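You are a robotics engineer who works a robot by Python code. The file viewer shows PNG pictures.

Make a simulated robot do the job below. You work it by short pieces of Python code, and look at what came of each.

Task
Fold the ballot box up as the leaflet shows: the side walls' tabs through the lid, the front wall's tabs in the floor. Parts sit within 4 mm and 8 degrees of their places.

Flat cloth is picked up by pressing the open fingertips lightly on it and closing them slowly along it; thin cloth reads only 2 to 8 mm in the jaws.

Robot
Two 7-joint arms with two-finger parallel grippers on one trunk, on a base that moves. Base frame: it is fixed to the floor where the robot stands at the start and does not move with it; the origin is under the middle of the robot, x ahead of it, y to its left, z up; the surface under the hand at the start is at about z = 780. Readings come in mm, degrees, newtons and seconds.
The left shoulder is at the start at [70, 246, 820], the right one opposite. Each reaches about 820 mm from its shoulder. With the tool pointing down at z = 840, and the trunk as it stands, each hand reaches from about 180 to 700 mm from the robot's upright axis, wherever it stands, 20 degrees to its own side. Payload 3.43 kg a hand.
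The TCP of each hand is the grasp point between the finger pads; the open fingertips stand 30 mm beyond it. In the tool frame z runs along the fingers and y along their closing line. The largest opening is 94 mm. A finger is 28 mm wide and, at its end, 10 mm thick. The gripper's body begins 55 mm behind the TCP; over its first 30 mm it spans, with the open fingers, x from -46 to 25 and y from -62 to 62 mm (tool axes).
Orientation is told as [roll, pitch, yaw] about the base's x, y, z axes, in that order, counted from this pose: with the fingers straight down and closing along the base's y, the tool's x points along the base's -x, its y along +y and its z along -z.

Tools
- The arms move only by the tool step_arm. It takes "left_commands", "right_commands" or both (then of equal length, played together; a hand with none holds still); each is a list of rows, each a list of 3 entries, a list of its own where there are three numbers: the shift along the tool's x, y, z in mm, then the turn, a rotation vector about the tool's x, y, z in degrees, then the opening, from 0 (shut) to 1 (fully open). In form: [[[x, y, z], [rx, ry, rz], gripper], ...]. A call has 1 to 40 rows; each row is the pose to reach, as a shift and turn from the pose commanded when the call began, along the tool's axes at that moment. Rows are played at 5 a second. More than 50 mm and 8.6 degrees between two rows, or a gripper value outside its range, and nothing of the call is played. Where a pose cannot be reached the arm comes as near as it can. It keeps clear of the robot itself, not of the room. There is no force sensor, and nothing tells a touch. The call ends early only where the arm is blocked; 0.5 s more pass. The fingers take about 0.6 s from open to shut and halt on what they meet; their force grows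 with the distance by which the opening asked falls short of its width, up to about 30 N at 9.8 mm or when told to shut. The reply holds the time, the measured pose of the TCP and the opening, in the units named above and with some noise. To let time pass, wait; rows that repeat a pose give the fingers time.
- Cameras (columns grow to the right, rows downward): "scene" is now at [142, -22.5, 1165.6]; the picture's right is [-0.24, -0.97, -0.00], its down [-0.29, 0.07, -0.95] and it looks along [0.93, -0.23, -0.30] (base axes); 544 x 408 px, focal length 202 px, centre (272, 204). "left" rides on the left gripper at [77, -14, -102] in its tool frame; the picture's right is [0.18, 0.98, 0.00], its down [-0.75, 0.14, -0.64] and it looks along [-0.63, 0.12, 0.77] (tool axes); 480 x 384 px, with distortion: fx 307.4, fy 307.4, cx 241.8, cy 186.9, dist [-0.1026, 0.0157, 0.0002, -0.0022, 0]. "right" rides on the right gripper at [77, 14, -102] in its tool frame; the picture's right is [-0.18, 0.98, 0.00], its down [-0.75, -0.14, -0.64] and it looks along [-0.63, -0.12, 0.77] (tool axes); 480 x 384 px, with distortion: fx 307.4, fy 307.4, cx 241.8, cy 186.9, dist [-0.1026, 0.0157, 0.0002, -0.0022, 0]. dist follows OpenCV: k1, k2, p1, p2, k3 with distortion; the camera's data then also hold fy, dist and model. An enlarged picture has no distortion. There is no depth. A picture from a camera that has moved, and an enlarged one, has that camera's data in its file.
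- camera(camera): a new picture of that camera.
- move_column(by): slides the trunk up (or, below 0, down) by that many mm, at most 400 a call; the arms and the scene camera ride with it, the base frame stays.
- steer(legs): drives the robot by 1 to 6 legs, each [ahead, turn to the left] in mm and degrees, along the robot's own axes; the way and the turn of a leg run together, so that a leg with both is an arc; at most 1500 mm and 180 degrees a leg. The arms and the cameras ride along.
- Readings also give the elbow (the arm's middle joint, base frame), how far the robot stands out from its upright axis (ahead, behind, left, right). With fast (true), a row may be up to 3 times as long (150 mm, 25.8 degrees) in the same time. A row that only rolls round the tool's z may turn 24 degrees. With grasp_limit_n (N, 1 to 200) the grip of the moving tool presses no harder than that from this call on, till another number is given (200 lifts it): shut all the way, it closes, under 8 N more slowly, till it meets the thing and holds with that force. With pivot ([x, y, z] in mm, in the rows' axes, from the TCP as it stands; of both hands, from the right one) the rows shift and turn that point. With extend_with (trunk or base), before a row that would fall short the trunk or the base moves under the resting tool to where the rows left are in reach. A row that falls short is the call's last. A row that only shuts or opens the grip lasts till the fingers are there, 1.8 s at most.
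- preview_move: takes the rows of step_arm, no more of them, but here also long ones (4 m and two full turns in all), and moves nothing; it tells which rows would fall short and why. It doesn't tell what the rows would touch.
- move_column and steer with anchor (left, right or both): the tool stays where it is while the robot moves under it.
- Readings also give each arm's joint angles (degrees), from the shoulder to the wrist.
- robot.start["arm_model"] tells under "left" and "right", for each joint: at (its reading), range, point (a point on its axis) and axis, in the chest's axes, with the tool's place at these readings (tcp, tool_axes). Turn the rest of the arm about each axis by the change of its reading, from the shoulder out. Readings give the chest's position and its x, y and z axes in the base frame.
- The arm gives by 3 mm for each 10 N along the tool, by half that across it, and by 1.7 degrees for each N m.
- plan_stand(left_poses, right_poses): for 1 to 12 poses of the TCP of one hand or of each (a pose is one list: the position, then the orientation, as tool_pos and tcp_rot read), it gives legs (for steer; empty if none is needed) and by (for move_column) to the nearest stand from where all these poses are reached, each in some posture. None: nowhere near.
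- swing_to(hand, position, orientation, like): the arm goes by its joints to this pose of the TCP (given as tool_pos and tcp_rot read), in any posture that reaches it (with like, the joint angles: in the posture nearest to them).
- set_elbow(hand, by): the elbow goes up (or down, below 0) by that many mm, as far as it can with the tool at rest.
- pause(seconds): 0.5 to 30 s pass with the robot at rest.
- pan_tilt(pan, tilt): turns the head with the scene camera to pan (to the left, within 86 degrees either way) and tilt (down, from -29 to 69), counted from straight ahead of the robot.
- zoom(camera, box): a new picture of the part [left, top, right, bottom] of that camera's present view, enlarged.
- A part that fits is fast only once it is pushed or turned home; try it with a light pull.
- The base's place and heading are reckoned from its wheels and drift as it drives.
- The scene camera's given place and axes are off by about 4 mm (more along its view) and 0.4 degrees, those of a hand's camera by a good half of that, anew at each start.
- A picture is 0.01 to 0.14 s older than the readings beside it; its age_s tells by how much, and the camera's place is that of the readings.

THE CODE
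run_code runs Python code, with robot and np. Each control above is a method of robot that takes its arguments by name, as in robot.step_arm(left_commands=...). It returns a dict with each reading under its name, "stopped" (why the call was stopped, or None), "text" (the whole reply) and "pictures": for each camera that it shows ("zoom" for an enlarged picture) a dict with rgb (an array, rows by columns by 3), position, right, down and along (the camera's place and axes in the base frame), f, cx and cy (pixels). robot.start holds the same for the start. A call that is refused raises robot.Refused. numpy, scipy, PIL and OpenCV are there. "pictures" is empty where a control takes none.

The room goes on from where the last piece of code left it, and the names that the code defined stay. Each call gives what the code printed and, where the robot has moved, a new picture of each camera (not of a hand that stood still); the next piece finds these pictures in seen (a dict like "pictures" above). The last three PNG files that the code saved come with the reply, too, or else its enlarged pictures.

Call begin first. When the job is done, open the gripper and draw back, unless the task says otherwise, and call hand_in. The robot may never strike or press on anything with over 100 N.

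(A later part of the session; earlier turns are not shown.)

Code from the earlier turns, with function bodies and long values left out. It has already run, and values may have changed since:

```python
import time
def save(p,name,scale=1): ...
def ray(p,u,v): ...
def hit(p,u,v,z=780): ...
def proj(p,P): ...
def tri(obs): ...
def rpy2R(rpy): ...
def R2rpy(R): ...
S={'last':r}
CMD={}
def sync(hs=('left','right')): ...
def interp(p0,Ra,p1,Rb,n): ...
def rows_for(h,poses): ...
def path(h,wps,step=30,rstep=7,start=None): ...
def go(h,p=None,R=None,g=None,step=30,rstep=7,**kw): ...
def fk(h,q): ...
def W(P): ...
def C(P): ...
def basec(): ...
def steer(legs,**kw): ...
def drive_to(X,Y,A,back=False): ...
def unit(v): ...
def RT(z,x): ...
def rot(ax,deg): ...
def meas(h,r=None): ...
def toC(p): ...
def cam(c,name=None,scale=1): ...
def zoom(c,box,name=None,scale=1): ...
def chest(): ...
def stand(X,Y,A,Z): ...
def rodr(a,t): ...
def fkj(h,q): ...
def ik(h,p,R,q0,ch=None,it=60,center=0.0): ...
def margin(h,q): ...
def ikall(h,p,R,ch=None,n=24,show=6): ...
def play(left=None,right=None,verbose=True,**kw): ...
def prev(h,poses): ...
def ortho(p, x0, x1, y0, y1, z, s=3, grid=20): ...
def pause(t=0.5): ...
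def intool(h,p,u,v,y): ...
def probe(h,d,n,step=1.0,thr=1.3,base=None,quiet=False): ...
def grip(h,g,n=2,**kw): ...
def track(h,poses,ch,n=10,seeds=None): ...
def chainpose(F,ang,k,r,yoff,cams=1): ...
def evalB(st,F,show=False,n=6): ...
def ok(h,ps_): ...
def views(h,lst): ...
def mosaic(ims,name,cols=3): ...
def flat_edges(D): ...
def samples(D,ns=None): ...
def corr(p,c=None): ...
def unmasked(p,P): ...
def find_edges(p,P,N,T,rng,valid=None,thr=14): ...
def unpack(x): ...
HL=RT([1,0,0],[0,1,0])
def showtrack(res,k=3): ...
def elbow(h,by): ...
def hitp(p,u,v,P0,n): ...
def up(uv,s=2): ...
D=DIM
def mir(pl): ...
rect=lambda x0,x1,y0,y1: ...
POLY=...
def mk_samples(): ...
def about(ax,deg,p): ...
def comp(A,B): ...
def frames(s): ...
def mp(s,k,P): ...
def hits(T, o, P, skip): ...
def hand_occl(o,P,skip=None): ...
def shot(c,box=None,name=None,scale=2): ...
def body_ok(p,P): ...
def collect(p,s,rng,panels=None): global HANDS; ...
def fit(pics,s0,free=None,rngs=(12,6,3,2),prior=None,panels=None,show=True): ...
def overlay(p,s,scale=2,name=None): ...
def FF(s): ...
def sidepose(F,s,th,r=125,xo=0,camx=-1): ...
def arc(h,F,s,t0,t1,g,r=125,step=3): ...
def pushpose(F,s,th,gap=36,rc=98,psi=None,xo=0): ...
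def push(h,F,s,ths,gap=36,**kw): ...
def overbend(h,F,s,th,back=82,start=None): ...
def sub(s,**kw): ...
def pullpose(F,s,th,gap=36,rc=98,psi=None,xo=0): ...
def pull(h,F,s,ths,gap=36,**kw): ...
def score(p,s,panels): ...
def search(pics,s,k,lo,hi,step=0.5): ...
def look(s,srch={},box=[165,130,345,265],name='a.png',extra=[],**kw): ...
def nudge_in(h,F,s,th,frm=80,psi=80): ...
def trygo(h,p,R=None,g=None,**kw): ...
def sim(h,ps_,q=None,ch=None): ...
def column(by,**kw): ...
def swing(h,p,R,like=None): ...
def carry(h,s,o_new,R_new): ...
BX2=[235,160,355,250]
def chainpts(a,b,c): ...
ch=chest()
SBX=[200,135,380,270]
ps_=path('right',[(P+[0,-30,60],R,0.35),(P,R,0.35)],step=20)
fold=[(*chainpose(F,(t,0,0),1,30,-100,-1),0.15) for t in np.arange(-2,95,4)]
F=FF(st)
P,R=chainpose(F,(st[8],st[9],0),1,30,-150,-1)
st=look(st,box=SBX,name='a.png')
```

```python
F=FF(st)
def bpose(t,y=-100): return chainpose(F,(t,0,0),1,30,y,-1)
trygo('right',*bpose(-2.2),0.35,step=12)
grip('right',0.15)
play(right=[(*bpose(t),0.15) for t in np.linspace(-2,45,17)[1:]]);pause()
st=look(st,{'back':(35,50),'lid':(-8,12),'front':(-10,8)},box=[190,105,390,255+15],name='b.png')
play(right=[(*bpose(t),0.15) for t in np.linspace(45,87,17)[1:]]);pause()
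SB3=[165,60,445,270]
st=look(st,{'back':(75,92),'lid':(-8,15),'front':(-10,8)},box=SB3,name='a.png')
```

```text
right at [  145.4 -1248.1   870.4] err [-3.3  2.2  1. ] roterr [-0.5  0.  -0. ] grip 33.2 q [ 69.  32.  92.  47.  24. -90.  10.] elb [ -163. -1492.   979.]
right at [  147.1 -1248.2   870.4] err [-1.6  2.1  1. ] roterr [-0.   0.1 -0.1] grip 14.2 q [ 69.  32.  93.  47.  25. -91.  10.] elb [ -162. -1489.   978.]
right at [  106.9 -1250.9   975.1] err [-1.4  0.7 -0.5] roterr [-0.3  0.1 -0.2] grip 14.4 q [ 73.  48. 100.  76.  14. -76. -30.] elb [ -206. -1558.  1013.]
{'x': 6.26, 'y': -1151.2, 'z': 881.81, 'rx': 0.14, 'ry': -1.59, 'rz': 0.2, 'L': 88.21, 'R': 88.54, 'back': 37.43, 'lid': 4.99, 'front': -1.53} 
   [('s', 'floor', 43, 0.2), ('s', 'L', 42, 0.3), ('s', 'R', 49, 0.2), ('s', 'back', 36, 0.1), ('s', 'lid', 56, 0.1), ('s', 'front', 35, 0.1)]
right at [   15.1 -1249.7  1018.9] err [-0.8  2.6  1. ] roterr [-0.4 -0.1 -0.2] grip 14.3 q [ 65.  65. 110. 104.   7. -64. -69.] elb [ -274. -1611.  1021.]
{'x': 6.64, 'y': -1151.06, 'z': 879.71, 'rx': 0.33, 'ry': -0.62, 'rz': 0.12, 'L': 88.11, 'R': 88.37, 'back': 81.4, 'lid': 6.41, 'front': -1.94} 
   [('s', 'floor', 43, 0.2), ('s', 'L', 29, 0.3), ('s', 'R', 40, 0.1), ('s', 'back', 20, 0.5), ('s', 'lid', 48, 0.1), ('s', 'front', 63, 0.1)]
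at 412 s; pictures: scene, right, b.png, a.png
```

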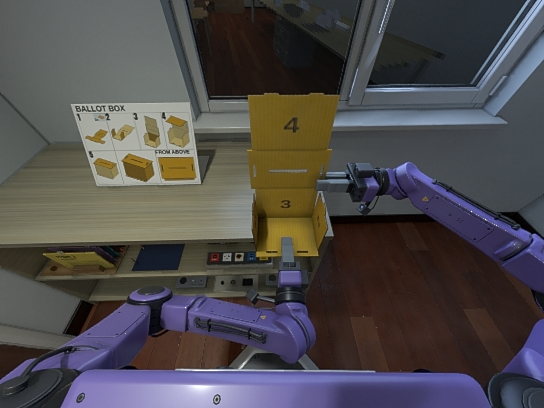

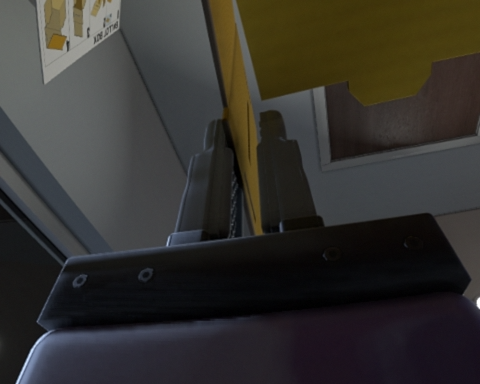

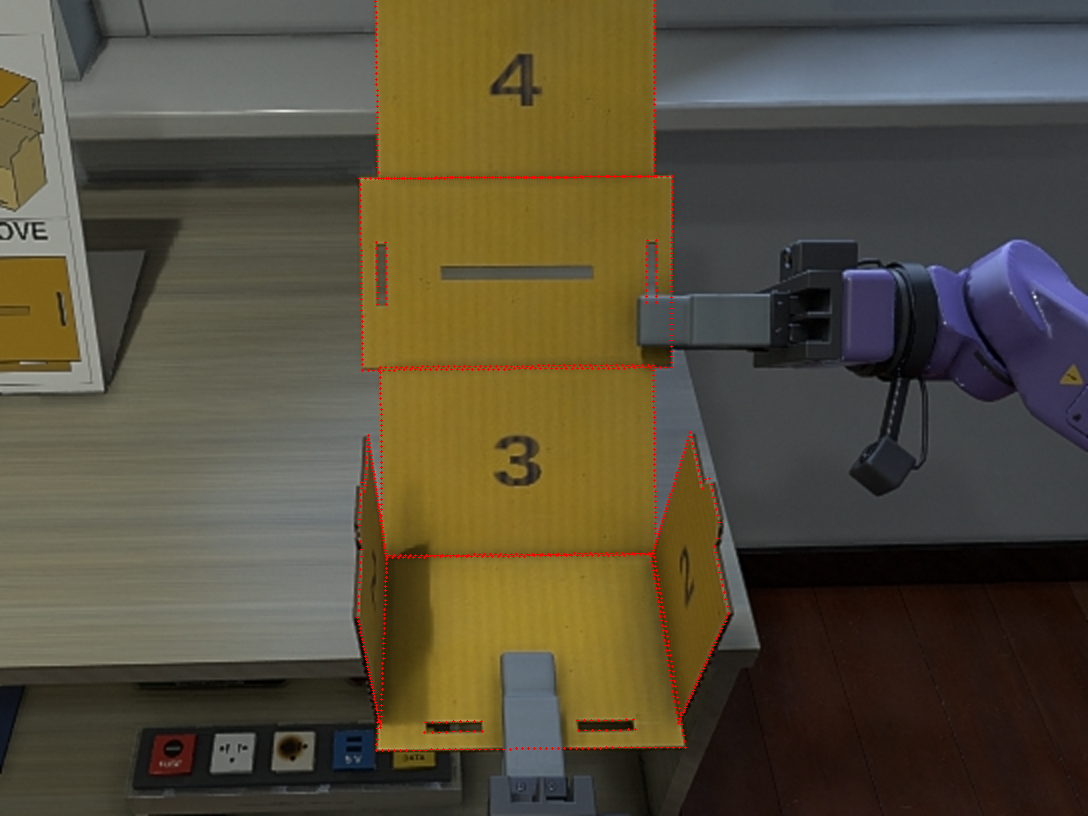

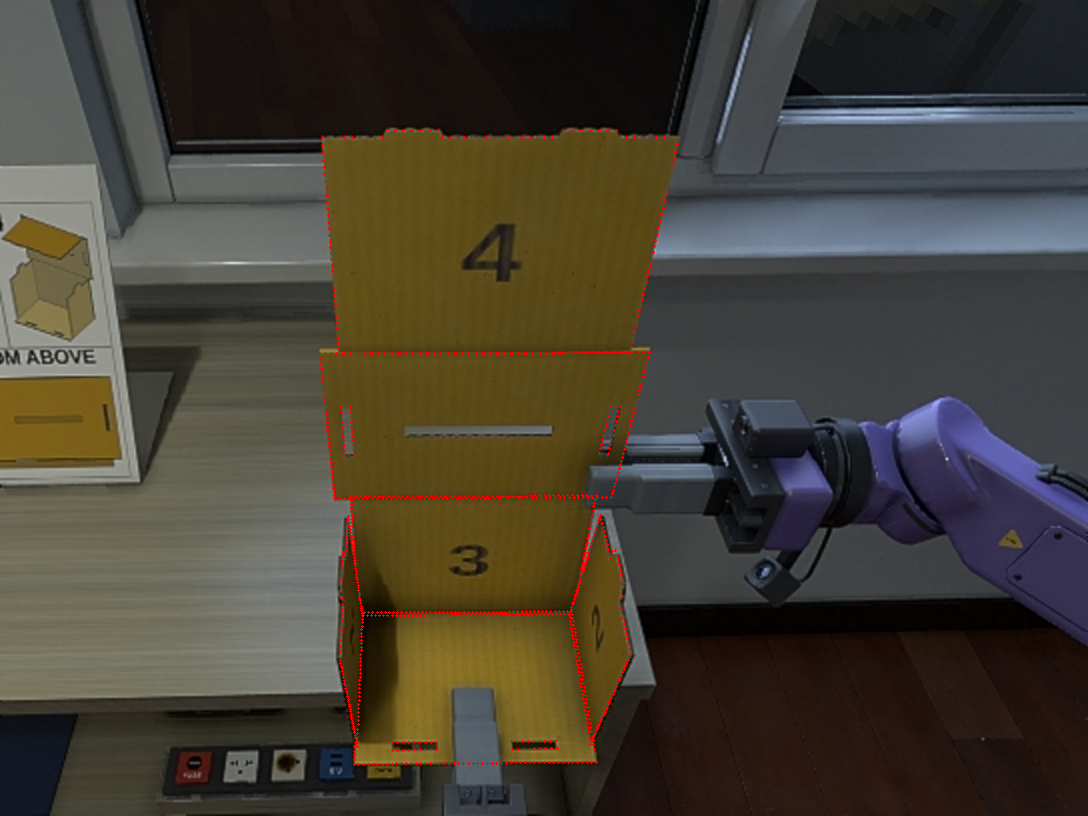

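```python
play(right=[(*bpose(t),0.15) for t in np.linspace(87,96.5,8)[1:]]);pause()
st=look(st,{'back':(85,95),'lid':(-2,15),'front':(-10,8)},box=SB3,name=None)
pause(30)
st=look(st,{'back':(85,95),'lid':(-2,15),'front':(-10,8)},box=SB3,name='b.png')
play(right=[(*bpose(t),0.15) for t in np.linspace(96.5,72,10)[1:]]);grip('right',0.7)
play(right=[(*bpose(t),0.7) for t in np.linspace(72,62,5)[1:]]);pause()
st=look(st,{'back':(45,75),'lid':(-8,15),'front':(-10,8)},box=SB3,name='a.png')
```

```text
right at [   -6.5 -1251.2  1017.9] err [1.1 1.3 0.5] roterr [-0.1  0.  -0.1] grip 15.0 q [ 63.  69. 112. 109.   7. -62. -80.] elb [ -291. -1621.  1023.]
{'x': 5.09, 'y': -1151.62, 'z': 881.08, 'rx': 0.36, 'ry': -1.15, 'rz': -0.08, 'L': 87.97, 'R': 88.67, 'back': 89.64, 'lid': 5.38, 'front': 1.05} 
   [('s', 'floor', 43, 0.2), ('s', 'L', 30, 0.3), ('s', 'R', 30, 0.2), ('s', 'back', 3, 0.1), ('s', 'lid', 52, 0.1), ('s', 'front', 63, 0.2)]
{'x': 5.14, 'y': -1151.81, 'z': 881.06, 'rx': 0.32, 'ry': -1.01, 'rz': -0.22, 'L': 87.98, 'R': 88.71, 'back': 89.68, 'lid': 5.45, 'front': 1.15} 
   [('s', 'floor', 43, 0.2), ('s', 'L', 29, 0.4), ('s', 'R', 30, 0.2), ('s', 'back', 4, 0.7), ('s', 'lid', 52, 0.1), ('s', 'front', 63, 0.2)]
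right at [   51.7 -1249.9  1010.8] err [-0.6  2.3  0.1] roterr [-0.2  0.   0. ] grip 14.0 q [ 70.  59. 106.  94.   9. -68. -54.] elb [ -244. -1593.  1018.]
right at [   51.2 -1251.2  1010.2] err [-1.   0.9 -0.5] roterr [-0.2  0.1  0. ] grip 66.4 q [ 70.  59. 106.  94.   9. -68. -54.] elb [ -246. -1598.  1020.]
right at [   74.4 -1249.5  1002.4] err [-0.5  2.5  1.5] roterr [-0.4 -0.2  0.1] grip 66.4 q [ 72.  55. 103.  87.  11. -71. -44.] elb [ -230. -1582.  1018.]
{'x': 7.09, 'y': -1151.02, 'z': 877.1, 'rx': 0.26, 'ry': 0.68, 'rz': 0.22, 'L': 88.04, 'R': 88.42, 'back': 61.46, 'lid': 3.45, 'front': -0.17} 
   [('s', 'floor', 43, 0.1), ('s', 'L', 32, 0.3), ('s', 'R', 47, 0.1), ('s', 'back', 34, 0.1), ('s', 'lid', 53, 0.1), ('s', 'front', 63, 0.1)]
at 450 s; pictures: scene, right, z.png, b.png, a.png
```

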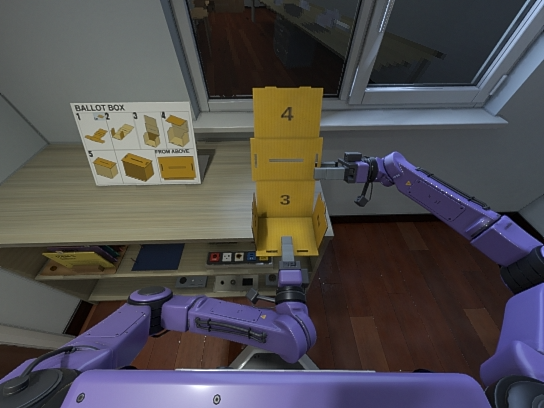

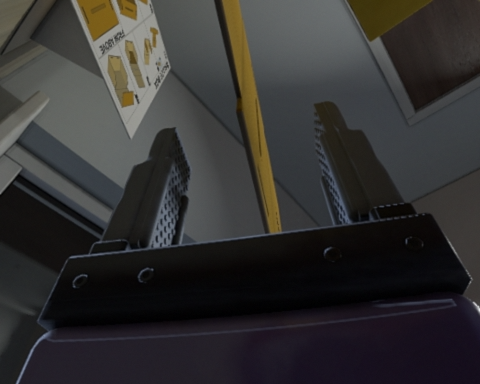

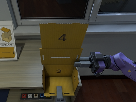

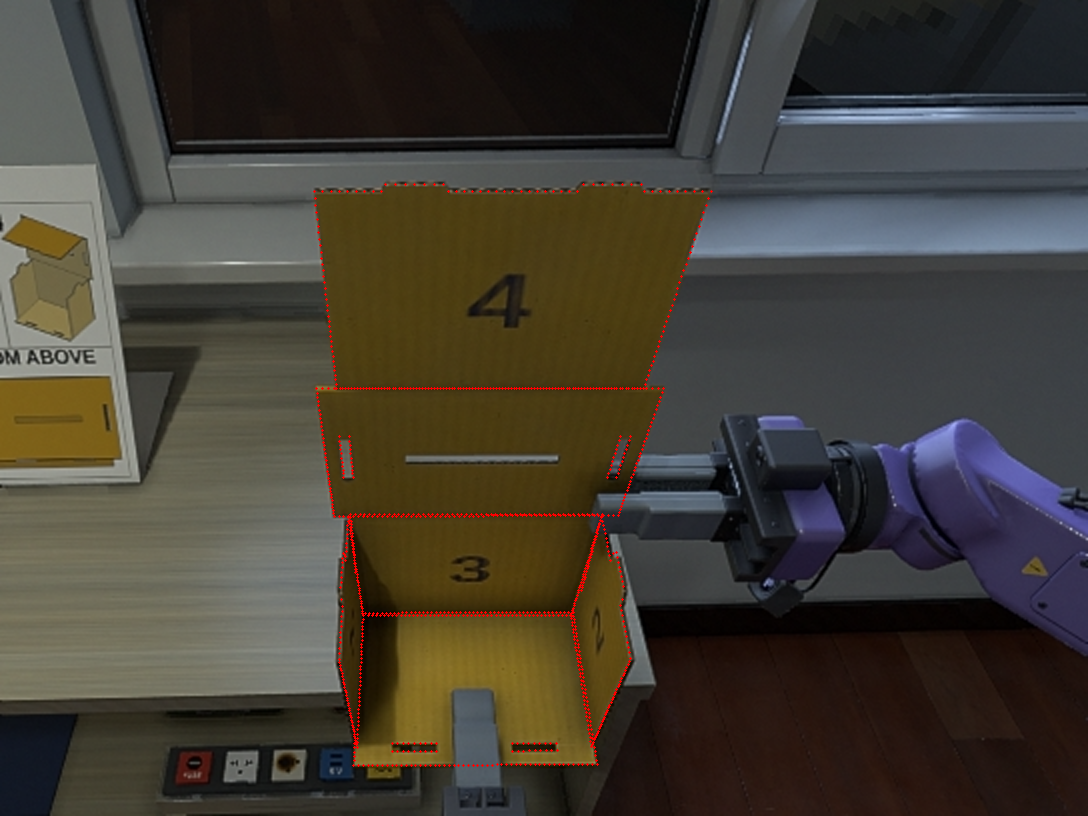

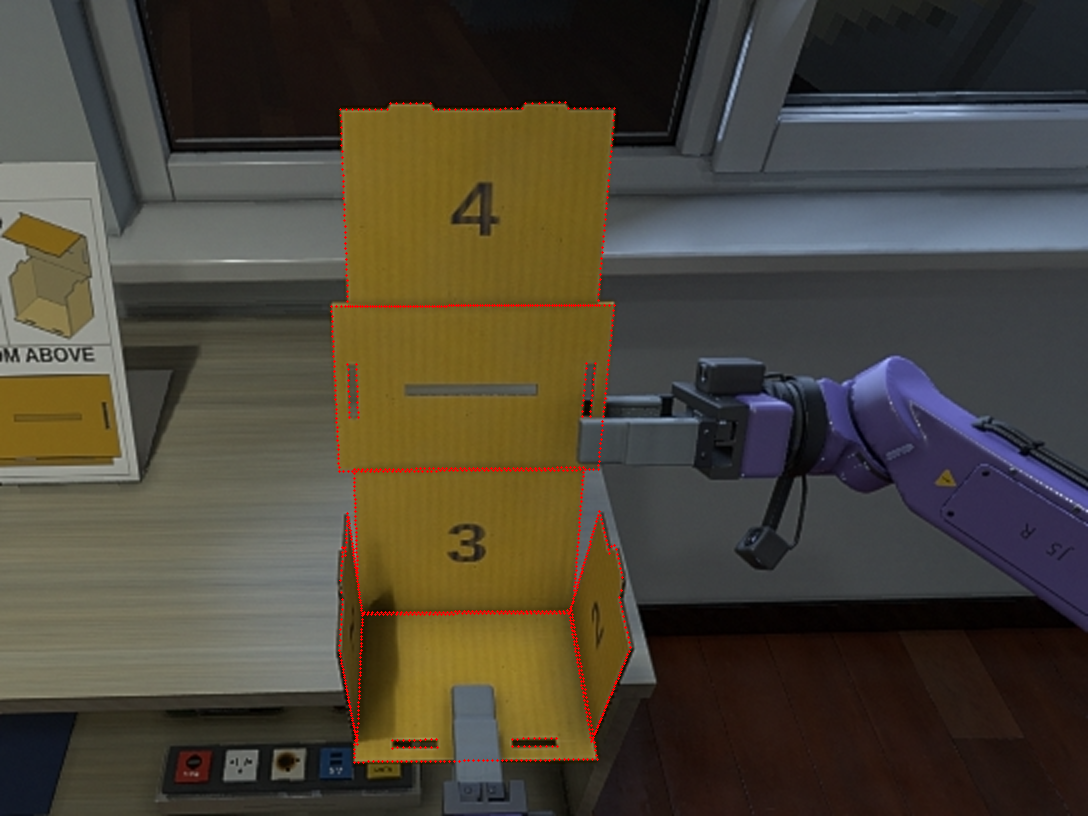

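```python
F=FF(st);ang=tuple(st[8:11])
trygo('right',*chainpose(F,ang,1,59,-100,-1),0.4,step=10)
trygo('right',*chainpose(F,ang,1,59,-68,-1),0.4,step=10)
grip('right',0.15);pause();pr=shot('right',None,'b.png')
grip('right',0,n=3);pause()
st=look(st,box=SB3,name='a.png')
```

```text
right at [   86.7 -1249.4  1029.2] err [-1.   2.   1.8] roterr [-0.2  0.2  0.1] grip 37.4 q [ 75.  53. 104.  84.  11. -72. -43.] elb [ -219. -1576.  1026.]
right at [   85.8 -1217.6  1026.8] err [-1.8  1.8 -0.8] roterr [-0.2  0.2  0.1] grip 37.4 q [ 74.  50. 105.  86.   7. -67. -44.] elb [ -205. -1566.  1023.]
right at [   86.  -1217.8  1026.6] err [-1.6  1.6 -1. ] roterr [-0.2  0.2  0.1] grip 14.5 q [ 74.  50. 105.  86.   7. -67. -44.] elb [ -205. -1566.  1023.]
right at [   86.1 -1217.8  1026.4] err [-1.5  1.6 -1.2] roterr [-0.   0.4  0.1] grip 6.8 q [ 74.  50. 105.  86.   7. -67. -44.] elb [ -205. -1566.  1023.]
{'x': 7.27, 'y': -1150.95, 'z': 876.89, 'rx': 0.28, 'ry': 0.74, 'rz': 0.21, 'L': 88.13, 'R': 88.37, 'back': 60.62, 'lid': 5.01, 'front': 0.13} 
   [('s', 'floor', 43, 0.1), ('s', 'L', 32, 0.2), ('s', 'R', 47, 0.1), ('s', 'back', 34, 0.1), ('s', 'lid', 46, 0.1), ('s', 'front', 63, 0.1)]
at 455 s; pictures: scene, right, b.png, a.png
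```

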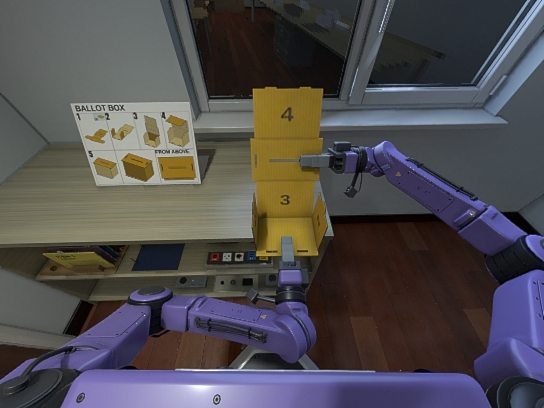

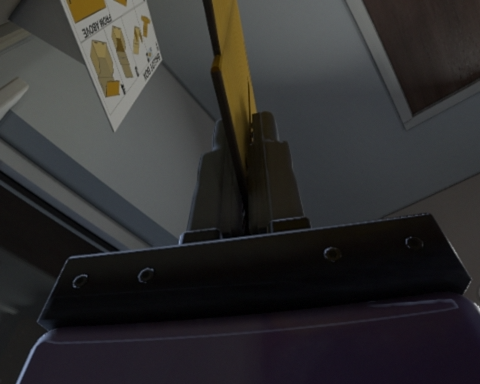

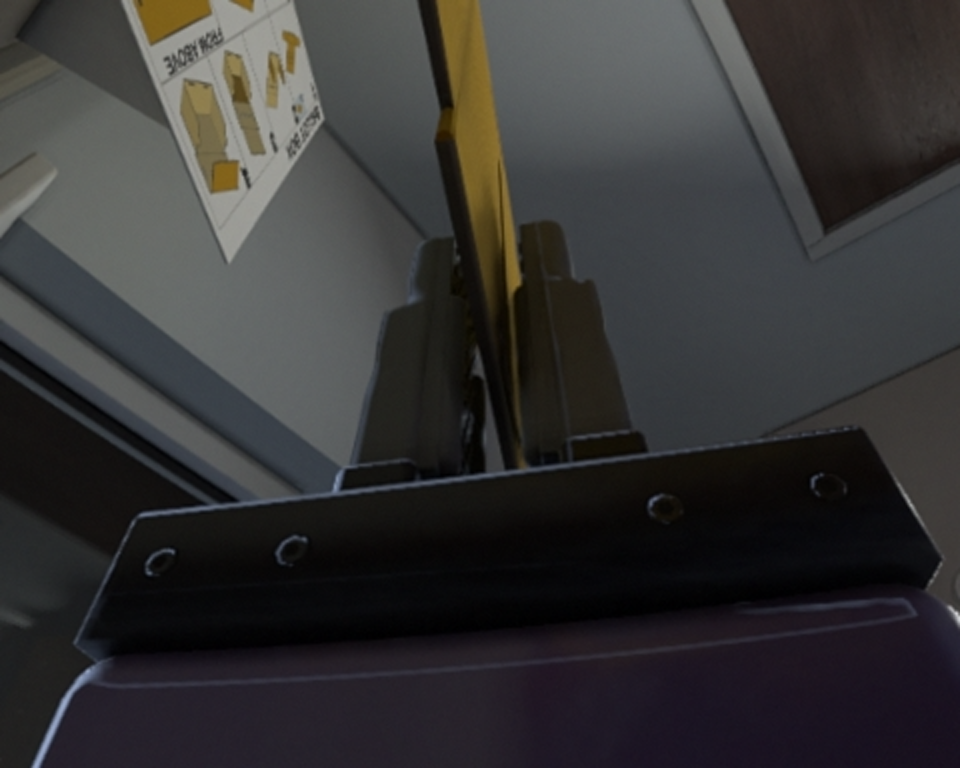

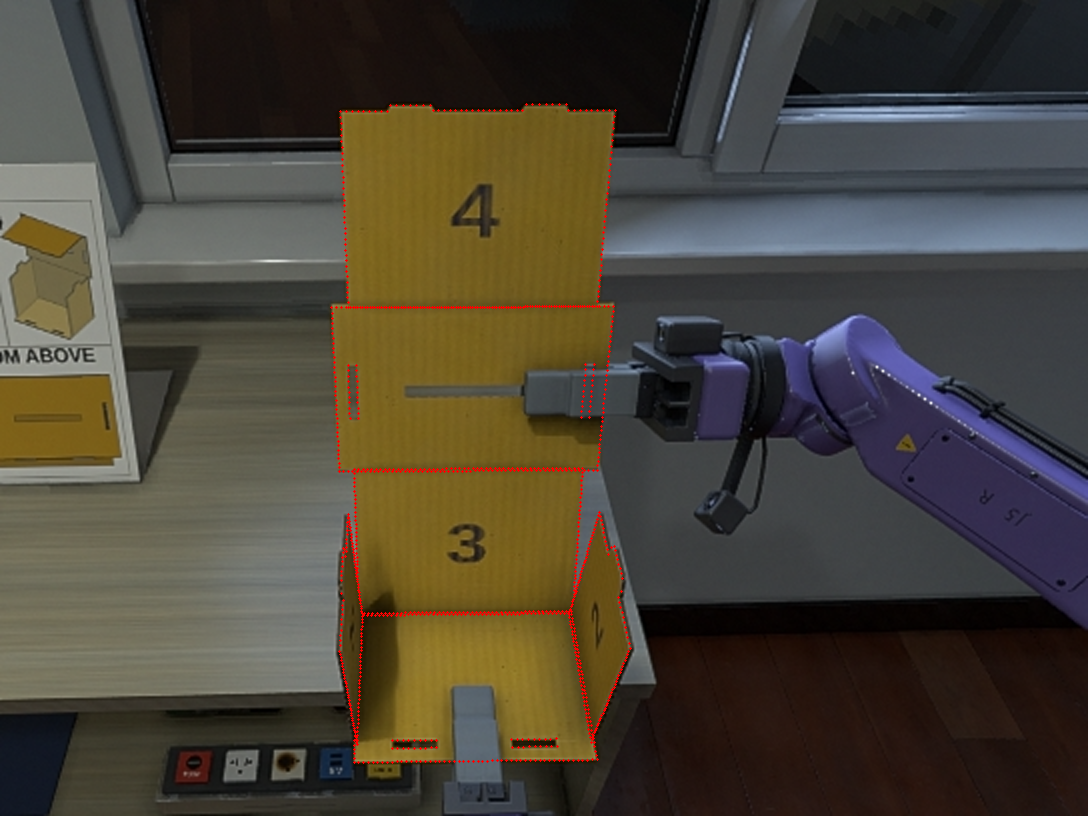

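```python
grip('left',0.2);grip('left',0.45)
trygo('right',CMD['right'][0]+[45,0,0],step=8)
trygo('left',CMD['left'][0]+[-25,0,0],step=8)
pause();st=look(sub(st,x=st[0]+45),box=SB3,name='a.png')
def cloud(s,step=12):
    out=[]
    for k,pl in POLY.items():
        pl=np.array(pl);lo=pl.min(0);hi=pl.max(0)
        g=np.array([(x,y,0) for x in np.linspace(lo[0],hi[0],int((hi[0]-lo[0])/step)+2) for y in np.linspace(lo[1],hi[1],int((hi[1]-lo[1])/step)+2)])
        out.append(mp(s,k,g))
    return np.concatenate(out)
LEAF=np.array([(255+155*t,y,780+264*t) for t in np.linspace(0,1,8) for y in np.linspace(-855,-420,12)])
def hboxes(g):
    w=g*94
    return [([-14,-w/2-18,-55],[14,-w/2,30]),([-14,w/2,-55],[14,w/2+18,30]),([-48,-63,-135],[28,63,-55]),([-50,-50,-235],[50,50,-135]),([25,-32,-135],[98,32,-82])]
def clear(h,ps_,pts,q=None,skipf=False):
    q=np.array(S['last'][h+'_joint angles']) if q is None else q;best=(1e9,);cb=(1e9,)
    for i,(p,R,g) in enumerate(ps_):
        L=(pts-p)@R
        for j,(lo,hi) in enumerate(hboxes(g)):
            lo=np.array(lo);hi=np.array(hi)
            if not(skipf and j<2):
                d=np.linalg.norm(np.maximum(0,np.maximum(lo-L,L-hi)),axis=1).min()
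                if d<best[0]: best=(round(float(d)),i,j)
            cs=np.array([[(lo,hi)[a][0],(lo,hi)[b][1],(lo,hi)[c][2]] for a in (0,1) for b in (0,1) for c in (0,1)])@R.T+p
            dc=np.linalg.norm(np.maximum(0,np.c_[-2-cs[:,0],-1318-cs[:,1],cs[:,2]-779]),axis=1).min()
            if dc<cb[0]: cb=(round(float(dc)),i,j)
        q,e,J=ik(h,p,R,q,it=15)
        seg=np.linspace(J[3],J[5],8);d=np.linalg.norm(pts[:,None]-seg[None],axis=2).min()-55
        if d<best[0]: best=(round(float(d)),i,'arm')
    return 'obj',best,'counter',cb
F=FF(st);ang=tuple(st[8:11]);obst=np.r_[cloud(st),LEAF]
fp=lambda t,y=70,cams=1,r=70:chainpose(F,(ang[0],ang[1],t),2,r,y,cams)
for cams in (1,-1):
    showtrack(track('left',[fp(0,140,cams)]+[fp(t,70,cams) for t in (0,25,50,75,105,135)],chest(),20),4);print()
```

```text
left at [  -95.4 -1152.3   879.6] err [-0.4 -2.3 -0.4] roterr [ 0.3 -0.6  0.2] grip 19.0 q [  37.   15.   87.  120. -102.  128.  123.] elb [-230. -823.  842.]
left at [  -94.7 -1151.9   878.8] err [ 0.3 -1.9 -1.2] roterr [ 0.4 -0.4  0.2] grip 42.0 q [  37.   15.   87.  120. -103.  128.  123.] elb [-227. -822.  837.]
right at [  130.8 -1219.8  1027.2] err [-1.8 -0.4 -0.4] roterr [-0.2  0.2  0.2] grip 6.8 q [ 77.  42. 104.  71.   9. -75. -42.] elb [ -179. -1536.  1025.]
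Traceback (most recent call last):
  File "code72", line 4, in <module>
    trygo('left',CMD['left'][0]+[-25,0,0],step=8)
    ~~~~~^^^^^^^^^^^^^^^^^^^^^^^^^^^^^^^^^^^^^^^^
  File "code58", line 5, in trygo
    if not o: raise RuntimeError('unreachable: '+t)
              ^^^^^^^^^^^^^^^^^^^^^^^^^^^^^^^^^^^^^
RuntimeError: unreachable: left hand would fall short: row 3, 4 (row 3: the arm would meet the robot's body; short by 4.0 mm and 0.0 degrees; another posture of the arm reaches the last pose; with extend_with the robot looks for a place from which the rows are in reach)
at 458 s; pictures: scene, right, left
```

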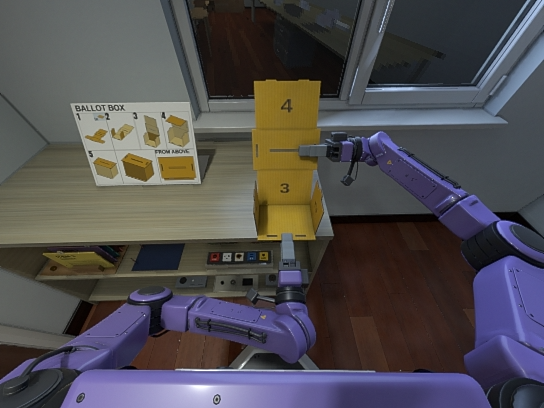

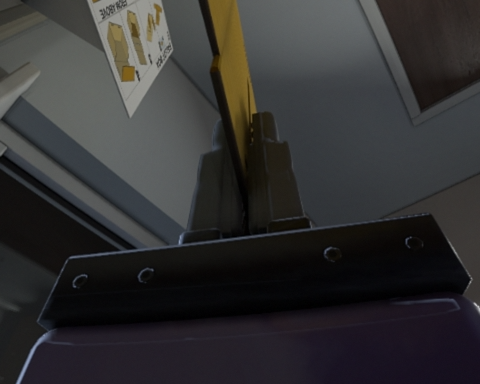

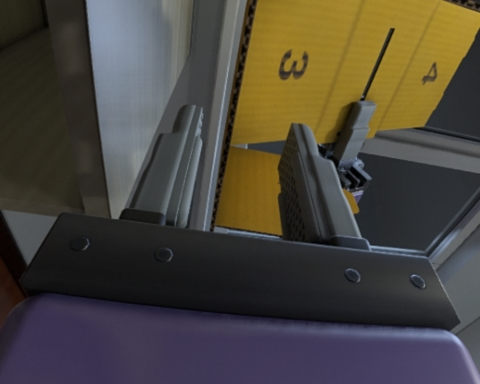

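```python
trygo('right',CMD['right'][0]+[45,0,0],step=8)
pause();st=look(sub(st,x=st[0]+90),box=SB3,name='a.png')
def cloud(s,step=12):
    out=[]
    for k,pl in POLY.items():
        pl=np.array(pl);lo=pl.min(0);hi=pl.max(0)
        g=np.array([(x,y,0) for x in np.linspace(lo[0],hi[0],int((hi[0]-lo[0])/step)+2) for y in np.linspace(lo[1],hi[1],int((hi[1]-lo[1])/step)+2)])
        out.append(mp(s,k,g))
    return np.concatenate(out)
LEAF=np.array([(255+155*t,y,780+264*t) for t in np.linspace(0,1,8) for y in np.linspace(-855,-420,12)])
def hboxes(g):
    w=g*94
    return [([-14,-w/2-18,-55],[14,-w/2,30]),([-14,w/2,-55],[14,w/2+18,30]),([-48,-63,-135],[28,63,-55]),([-50,-50,-235],[50,50,-135]),([25,-32,-135],[98,32,-82])]
def clear(h,ps_,pts,q=None,skipf=False):
    q=np.array(S['last'][h+'_joint angles']) if q is None else q;best=(1e9,);cb=(1e9,)
    for i,(p,R,g) in enumerate(ps_):
        L=(pts-p)@R
        for j,(lo,hi) in enumerate(hboxes(g)):
            lo=np.array(lo);hi=np.array(hi)
            if not(skipf and j<2):
                d=np.linalg.norm(np.maximum(0,np.maximum(lo-L,L-hi)),axis=1).min()
                if d<best[0]: best=(round(float(d)),i,j)
            cs=np.array([[(lo,hi)[a][0],(lo,hi)[b][1],(lo,hi)[c][2]] for a in (0,1) for b in (0,1) for c in (0,1)])@R.T+p
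            dc=np.linalg.norm(np.maximum(0,np.c_[-2-cs[:,0],-1318-cs[:,1],cs[:,2]-779]),axis=1).min()
            if dc<cb[0]: cb=(round(float(dc)),i,j)
        q,e,J=ik(h,p,R,q,it=15)
        seg=np.linspace(J[3],J[5],8);d=np.linalg.norm(pts[:,None]-seg[None],axis=2).min()-55
        if d<best[0]: best=(round(float(d)),i,'arm')
    return 'obj',best,'counter',cb
F=FF(st);ang=tuple(st[8:11]);obst=np.r_[cloud(st),LEAF]
for dx in (-40,-90):
  F_=(F[0]+[dx,30,0],F[1]);print(dx)
  fp=lambda t,y=70,cams=1,r=70:chainpose(F_,(ang[0],ang[1],t),2,r,y,cams)
  for cams in (1,-1):
    showtrack(track('left',[fp(0,140,cams)]+[fp(t,70,cams) for t in (0,25,50,75,105,135)],chest(),20),4);print()
```

```text
right at [  176.7 -1217.8  1027.1] err [-0.9  1.6 -0.5] roterr [-0.3  0.2  0.1] grip 6.8 q [ 80.  31. 103.  51.  13. -85. -39.] elb [ -153. -1488.  1028.]
{'x': 102.21, 'y': -1151.9, 'z': 873.14, 'rx': 0.17, 'ry': -1.3, 'rz': 0.1, 'L': 88.07, 'R': 88.27, 'back': 61.95, 'lid': 1.42, 'front': 2.92} 
   [('s', 'floor', 50, 0.1), ('s', 'L', 30, 0.1), ('s', 'R', 46, 0.1), ('s', 'back', 33, 0.2), ('s', 'lid', 47, 0.1), ('s', 'front', 63, 0.1)]
-40
 m 35 [115.  26.  43.  47.  71. -97. 137.] [116.  41.  49.  88.  54. -66. -27.] elb [-145. -762. 1163.] [-179. -698. 1156.]
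 m 0 [ 80.  28. 132.  47.  -8. -95. 163.] [ 49.  33. 147.  88. -31. -75.  29.] elb [-132. -756. 1042.] [-189. -729.  925.]

 m 21 [ 122.    5.   -8.   47. -130.  122.   58.] [ 132.   20.   17.   88. -136.   88.  -85.] elb [-138. -842. 1196.] [-175. -783. 1235.]
 m 0 [108.  31.  61.  47.  53. -93. -40.] [  69.   46.  115.   88.   -5.  -61. -172.] elb [-144. -747. 1140.] [-186. -681. 1004.]
 m 0 [ 80.  28. 132.  47. 114.  96. 106.] [ 49.  33. 147.  88. 107.  75. -12.] elb [-132. -757. 1043.] [-189. -729.  925.]

-90
 m 42 [123.  38.  44.  70.  61. -85. 128.] [112.  53.  59. 101.  39. -55. -25.] elb [-183. -710. 1184.] [-209. -656. 1129.]
 m 0 [ -63.  138. -123.   70.   49.  -81.  132.] [ -66.  128. -123.  101.   42.  -56.  -27.] elb [-182. -696. 1160.] [-209. -658. 1136.]
 m 0 [ 71.  38. 135.  70. -12. -85. 165.] [ 44.  40. 147. 101. -32. -67.  29.] elb [-162. -709. 1013.] [-219. -696.  921.]

 m 23 [ 135.   10.   -1.   70. -137.  115.   52.] [ 136.   32.   23.  101. -140.   75.  -83.] elb [-176. -819. 1251.] [-203. -729. 1234.]
 m 0 [113.  43.  63.  70.  44. -80. -46.] [  64.   54.  118.  101.   -8.  -55. -172.] elb [-181. -692. 1149.] [-216. -654. 1000.]
 m 0 [ 126.   36.   39.   70. -164.   87.   76.] [ 118.   50.   52.  101. -164.   57.  -60.] elb [-183. -718. 1195.] [-208. -663. 1149.]
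 m 0 [ 71.  38. 136.  70. 118.  85. 116.] [ 44.  40. 147. 101. 112.  67.  -7.] elb [-162. -711. 1010.] [-219. -696.  921.]
at 461 s; pictures: scene, right, a.png
```

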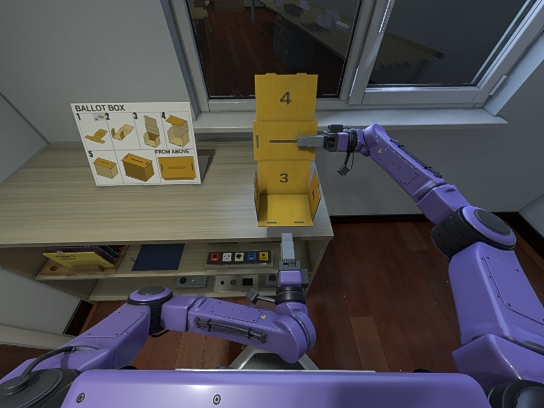

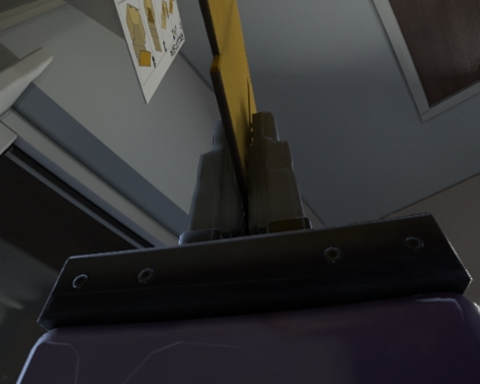

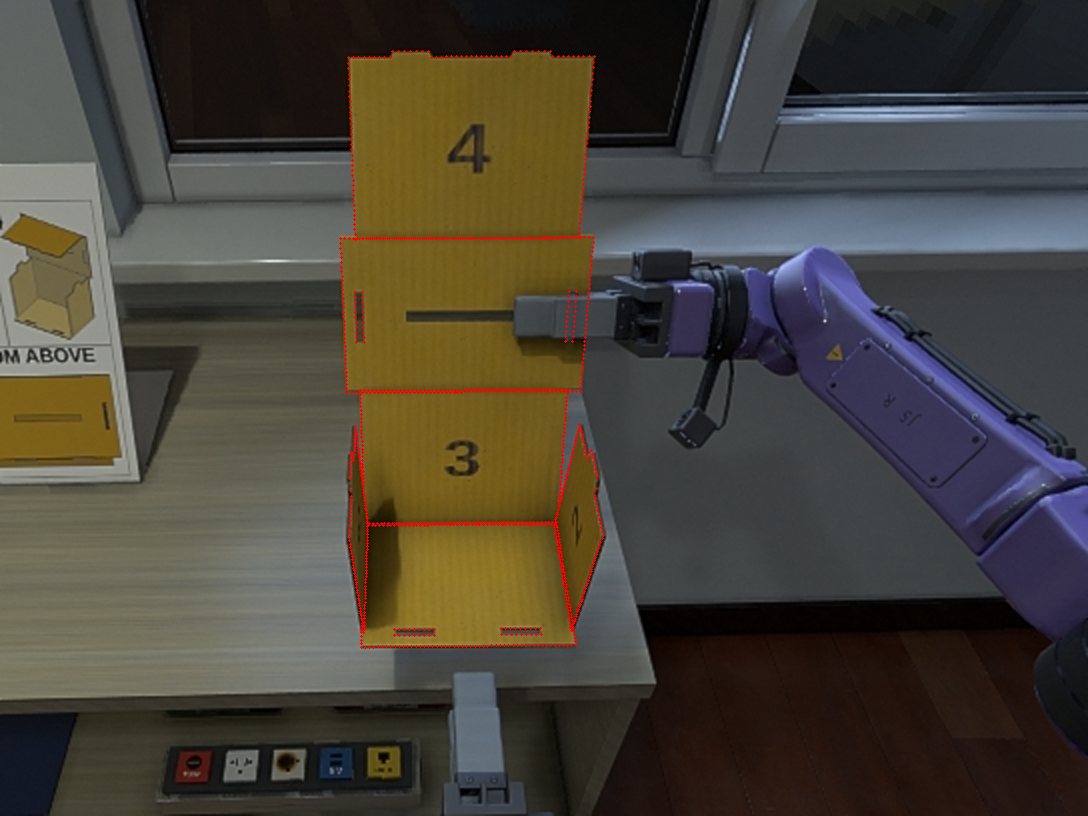

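```python
def simfull(h,ps_,q=None):
    q=np.array(S['last'][h+'_joint angles']) if q is None else np.array(q,float);m=99;jump=0
    for P in ps_:
        q2,e,pts=ik(h,P[0],P[1],q,None,it=12)
        if e>5e-3: return -1,999,q
        jump=max(jump,np.abs(q2-q).max());q=q2;m=min(m,margin(h,q))
    return m,jump,q
rng=np.random.default_rng(3);cands=[];t0=time.time()
endR=RT([0,-1,0],[0.42,0,0.9]);endP=np.array([90,-880,1100.])
for it in range(260):
    w1=([-70,-1110,960],rot([0,0,1],-rng.uniform(0,20))@rot([1,0,0],rng.uniform(0,50))@HL,0.4)
    yaw=rng.uniform(30,70);pit=rng.uniform(-20,40)
    z=[np.cos(np.radians(yaw))*np.cos(np.radians(pit)),-np.sin(np.radians(yaw))*np.cos(np.radians(pit)),-np.sin(np.radians(pit))]
    w2=([rng.uniform(-40,60),rng.uniform(-1020,-930),rng.uniform(950,1120)],RT(z,[0,0,1]),0.4)
    ps_=path('left',[w1,w2,(endP,endR,0.4)],step=30,rstep=6)
    m,j,q=simfull('left',ps_)
    if m>3 and j<45: cands.append((m,j,q,ps_,(w1,w2)))
    if time.time()-t0>40: break
cands.sort(key=lambda c:c[1]-c[0]);print(it,len(cands))
for c in cands[:8]: print(round(c[0]),round(c[1]),np.round(c[2]),len(c[3]),clear('left',c[3],obst),ok('left',c[3])[1][:110])
```

```text
259 1
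4 31 [131.  52.  33.  79.  60. -95. 128.] 29 ('obj', (0, 7, 0), 'counter', (98, 0, 0)) every row is in reach
at 461 s; pictures: scene
```

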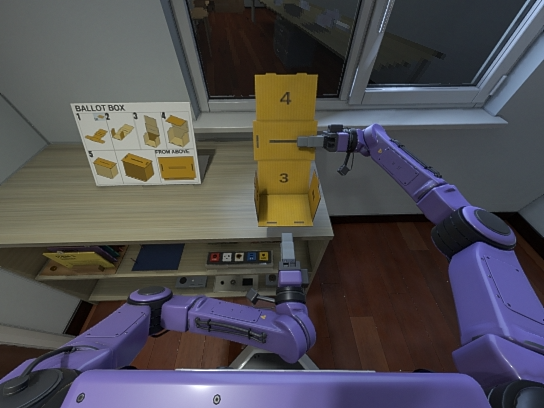

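```python
trygo('right',CMD['right'][0]+[-30,-130,0],step=10)
st=sub(st,x=st[0]-30,y=st[1]-130);obst=np.r_[cloud(st),LEAF]
def search_path(h,gen,obst,tmax=35,n=500,show=6):
    rng=np.random.default_rng(5);cands=[];t0=time.time()
    for it in range(n):
        ps_=path(h,gen(rng),step=30,rstep=6)
        m,j,q=simfull(h,ps_)
        if m>3 and j<45: cands.append((m,j,q,ps_))
        if time.time()-t0>tmax: break
    cands.sort(key=lambda c:c[1]-c[0]);print(it,len(cands))
    for k,c in enumerate(cands[:show]): print(k,round(c[0]),round(c[1]),np.round(c[2]),len(c[3]),clear(h,c[3],obst),ok(h,c[3])[1][:110])
    return cands
def dirv(yaw,pit): return [np.cos(np.radians(yaw))*np.cos(np.radians(pit)),np.sin(np.radians(yaw))*np.cos(np.radians(pit)),-np.sin(np.radians(pit))]
def gen(rng):
    w0=([-70,-1090,890],HL,0.4)
    w1=([rng.uniform(20,100),rng.uniform(-1090,-1040),rng.uniform(900,1050)],rot([0,0,1],-rng.uniform(0,25))@rot([1,0,0],rng.uniform(0,70))@HL,0.4)
    w2=([rng.uniform(40,130),rng.uniform(-1060,-960),rng.uniform(950,1120)],RT(dirv(-rng.uniform(30,70),rng.uniform(-20,40)),[0,0,1]),0.4)
    return [w0,w1,w2,(endP,endR,0.4)]
cands=search_path('left',gen,obst)
```

```text
right at [  146.  -1347.   1028.4] err [-1.6  2.4  0.8] roterr [-0.2  0.2  0.2] grip 6.8 q [  78.   45.  106.   54.   20. -101.  -32.] elb [ -186. -1546.  1030.]
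499 323
0 14 9 [ 83.  63. 105.  79.  19. -88. 149.] 33 ('obj', (58, 6, 2), 'counter', (83, 2, 0)) every row is in reach
1 14 9 [123.  58.  48.  79.  49. -91. 132.] 34 ('obj', (57, 8, 2), 'counter', (47, 9, 2)) every row is in reach
2 14 10 [120.  59.  52.  79.  46. -90. 133.] 37 ('obj', (60, 0, 0), 'counter', (56, 7, 2)) every row is in reach
3 13 9 [122.  58.  49.  79.  48. -91. 132.] 37 ('obj', (60, 0, 0), 'counter', (83, 2, 0)) every row is in reach
4 13 10 [ 67.  59. 128.  79.   7. -90. 157.] 34 ('obj', (60, 0, 0), 'counter', (83, 2, 0)) every row is in reach
5 14 10 [120.  59.  52.  79.  46. -90. 133.] 33 ('obj', (60, 0, 0), 'counter', (41, 9, 2)) every row is in reach
at 464 s; pictures: scene, right
```

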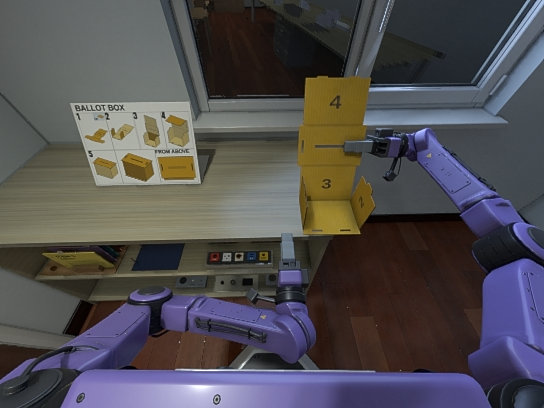

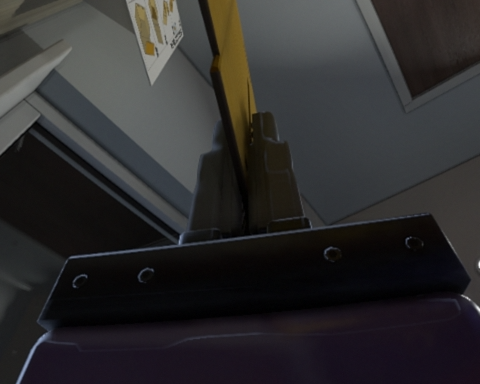

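```python
PATH_L=cands[3][3];START_L=CMD['left']
play(left=PATH_L)
trygo('right',CMD['right'][0]+[-45,150,-30],step=10)
pause();SB4=[150,55,430,265]
st=look(sub(st,x=st[0]-45,y=st[1]+150,z=st[2]-30),box=SB4,name='a.png')
F=FF(st);ang=tuple(st[8:11])
fp=lambda t,y=70,cams=1,r=70:chainpose(F,(ang[0],ang[1],t),2,r,y,cams)
ps_=path('left',[(*fp(ang[2],150),0.35)],step=20)
fold=[(*fp(t),0.15) for t in np.arange(0,141,5)]
print(sim('left',ps_+fold),ok('left',ps_+fold))
```

```text
left at [  89.2 -882.9 1099.3] err [-0.8 -2.9 -0.7] roterr [ 0.4 -0.5 -0.1] grip 37.9 q [123.  58.  48.  79.  48. -90. 131.] elb [-240. -639. 1147.]
right at [  101.5 -1197.8   996.5] err [-1.1  1.6 -1.1] roterr [-0.2  0.2  0.2] grip 6.8 q [ 73.  45. 103.  80.   7. -67. -47.] elb [ -193. -1547.  1010.]
{'x': 28.5, 'y': -1131.89, 'z': 843.75, 'rx': 0.27, 'ry': -1.55, 'rz': 0.24, 'L': 87.9, 'R': 88.43, 'back': 61.27, 'lid': 3.55, 'front': -2.33} 
   [('s', 'floor', 50, 0.1), ('s', 'L', 38, 0.2), ('s', 'R', 46, 0.2), ('s', 'back', 35, 0.1), ('s', 'lid', 45, 0.1), ('s', 'front', 63, 0.1)]
('m41 e0.001 jump11', array([ 95.,  51.,  74.,  96.,  28., -53., -29.]), array([-192., -661., 1082.])) (True, 'every row is in reach')
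at 476 s; pictures: scene, right, left, a.png
```

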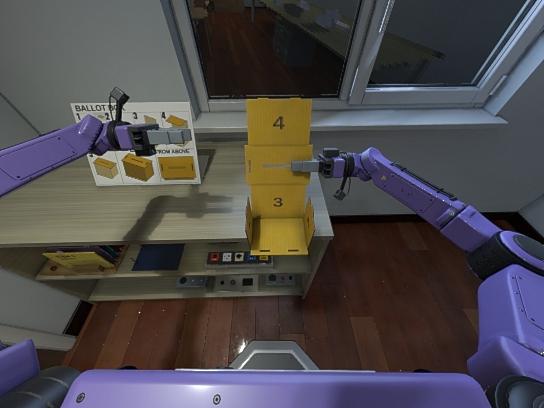

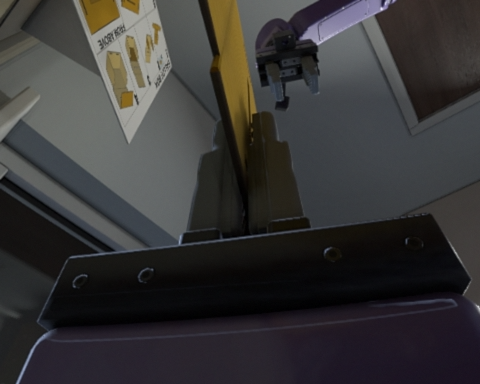

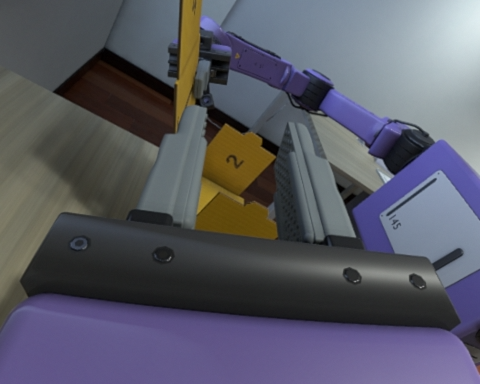

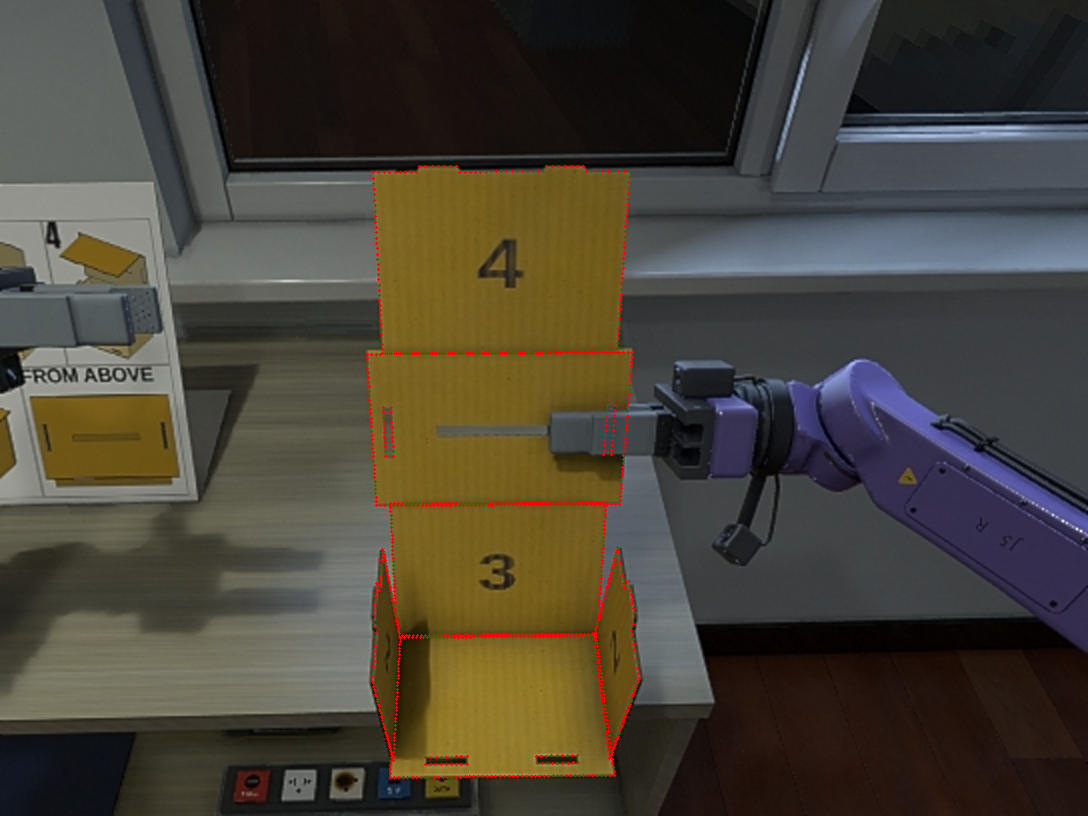

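```python
fp=lambda t,y=62,r=85:chainpose(F,(ang[0],ang[1],t),2,r,y,1)
trygo('left',*fp(0,150),0.45,step=20)
pause();pl=shot('left');st=fit([S['pic'],pl],st);F=FF(st);ang=tuple(st[8:11])
trygo('left',*fp(ang[2],62),0.45,step=12)
grip('left',0.16)
play(left=[(*fp(t),0.16) for t in np.linspace(ang[2],100,30)[1:]]);pause()
st=look(st,{'lid':(-3,15),'front':(80,104)},box=SB4,name='a.png');pr=shot('right',None,'b.png')
```

```text
left at [ 155.6 -983.4 1123.1] err [-1.1 -0.8  1.2] roterr [ 0.3 -0.1 -0.4] grip 41.8 q [115.  37.  53.  63.  54. -85. 130.] elb [-167. -715. 1160.]
{'x': 28.87, 'y': -1131.86, 'z': 843.4, 'rx': 0.32, 'ry': -1.59, 'rz': 0.33, 'L': 87.75, 'R': 88.41, 'back': 61.7, 'lid': 2.77, 'front': -1.7} 
   [('s', 'floor', 50, 0.2), ('s', 'L', 38, 0.2), ('s', 'R', 46, 0.2), ('s', 'back', 35, 0.2), ('s', 'lid', 45, 0.1), ('s', 'front', 63, 0.1), ('l', 'R', 12, 1.5)]
left at [  157.7 -1071.8  1121.6] err [-2.2 -1.1  1.5] roterr [ 0.2 -0.3  0.2] grip 41.8 q [115.  29.  54.  65.  55. -74. 125.] elb [-151. -755. 1168.]
left at [  158.1 -1071.8  1121.1] err [-1.8 -1.2  1. ] roterr [ 0.2 -0.3  0.2] grip 15.0 q [115.  29.  54.  65.  55. -74. 125.] elb [-148. -749. 1166.]
left at [   40.4 -1072.7  1063.1] err [-0.2 -1.7 -0.8] roterr [ 0.4 -0.2  0.1] grip 15.1 q [107.  53.  68. 102.  31. -49.  12.] elb [-202. -657. 1119.]
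{'x': 30.7, 'y': -1132.62, 'z': 842.54, 'rx': 0.43, 'ry': -2.38, 'rz': 0.72, 'L': 87.29, 'R': 88.79, 'back': 59.85, 'lid': 4.27, 'front': 100.11} 
   [('s', 'floor', 50, 0.1), ('s', 'L', 39, 0.3), ('s', 'R', 46, 0.2), ('s', 'back', 34, 0.1), ('s', 'lid', 19, 0.1), ('s', 'front', 32, 0.1)]
at 489 s; pictures: scene, left, a.png, b.png
```

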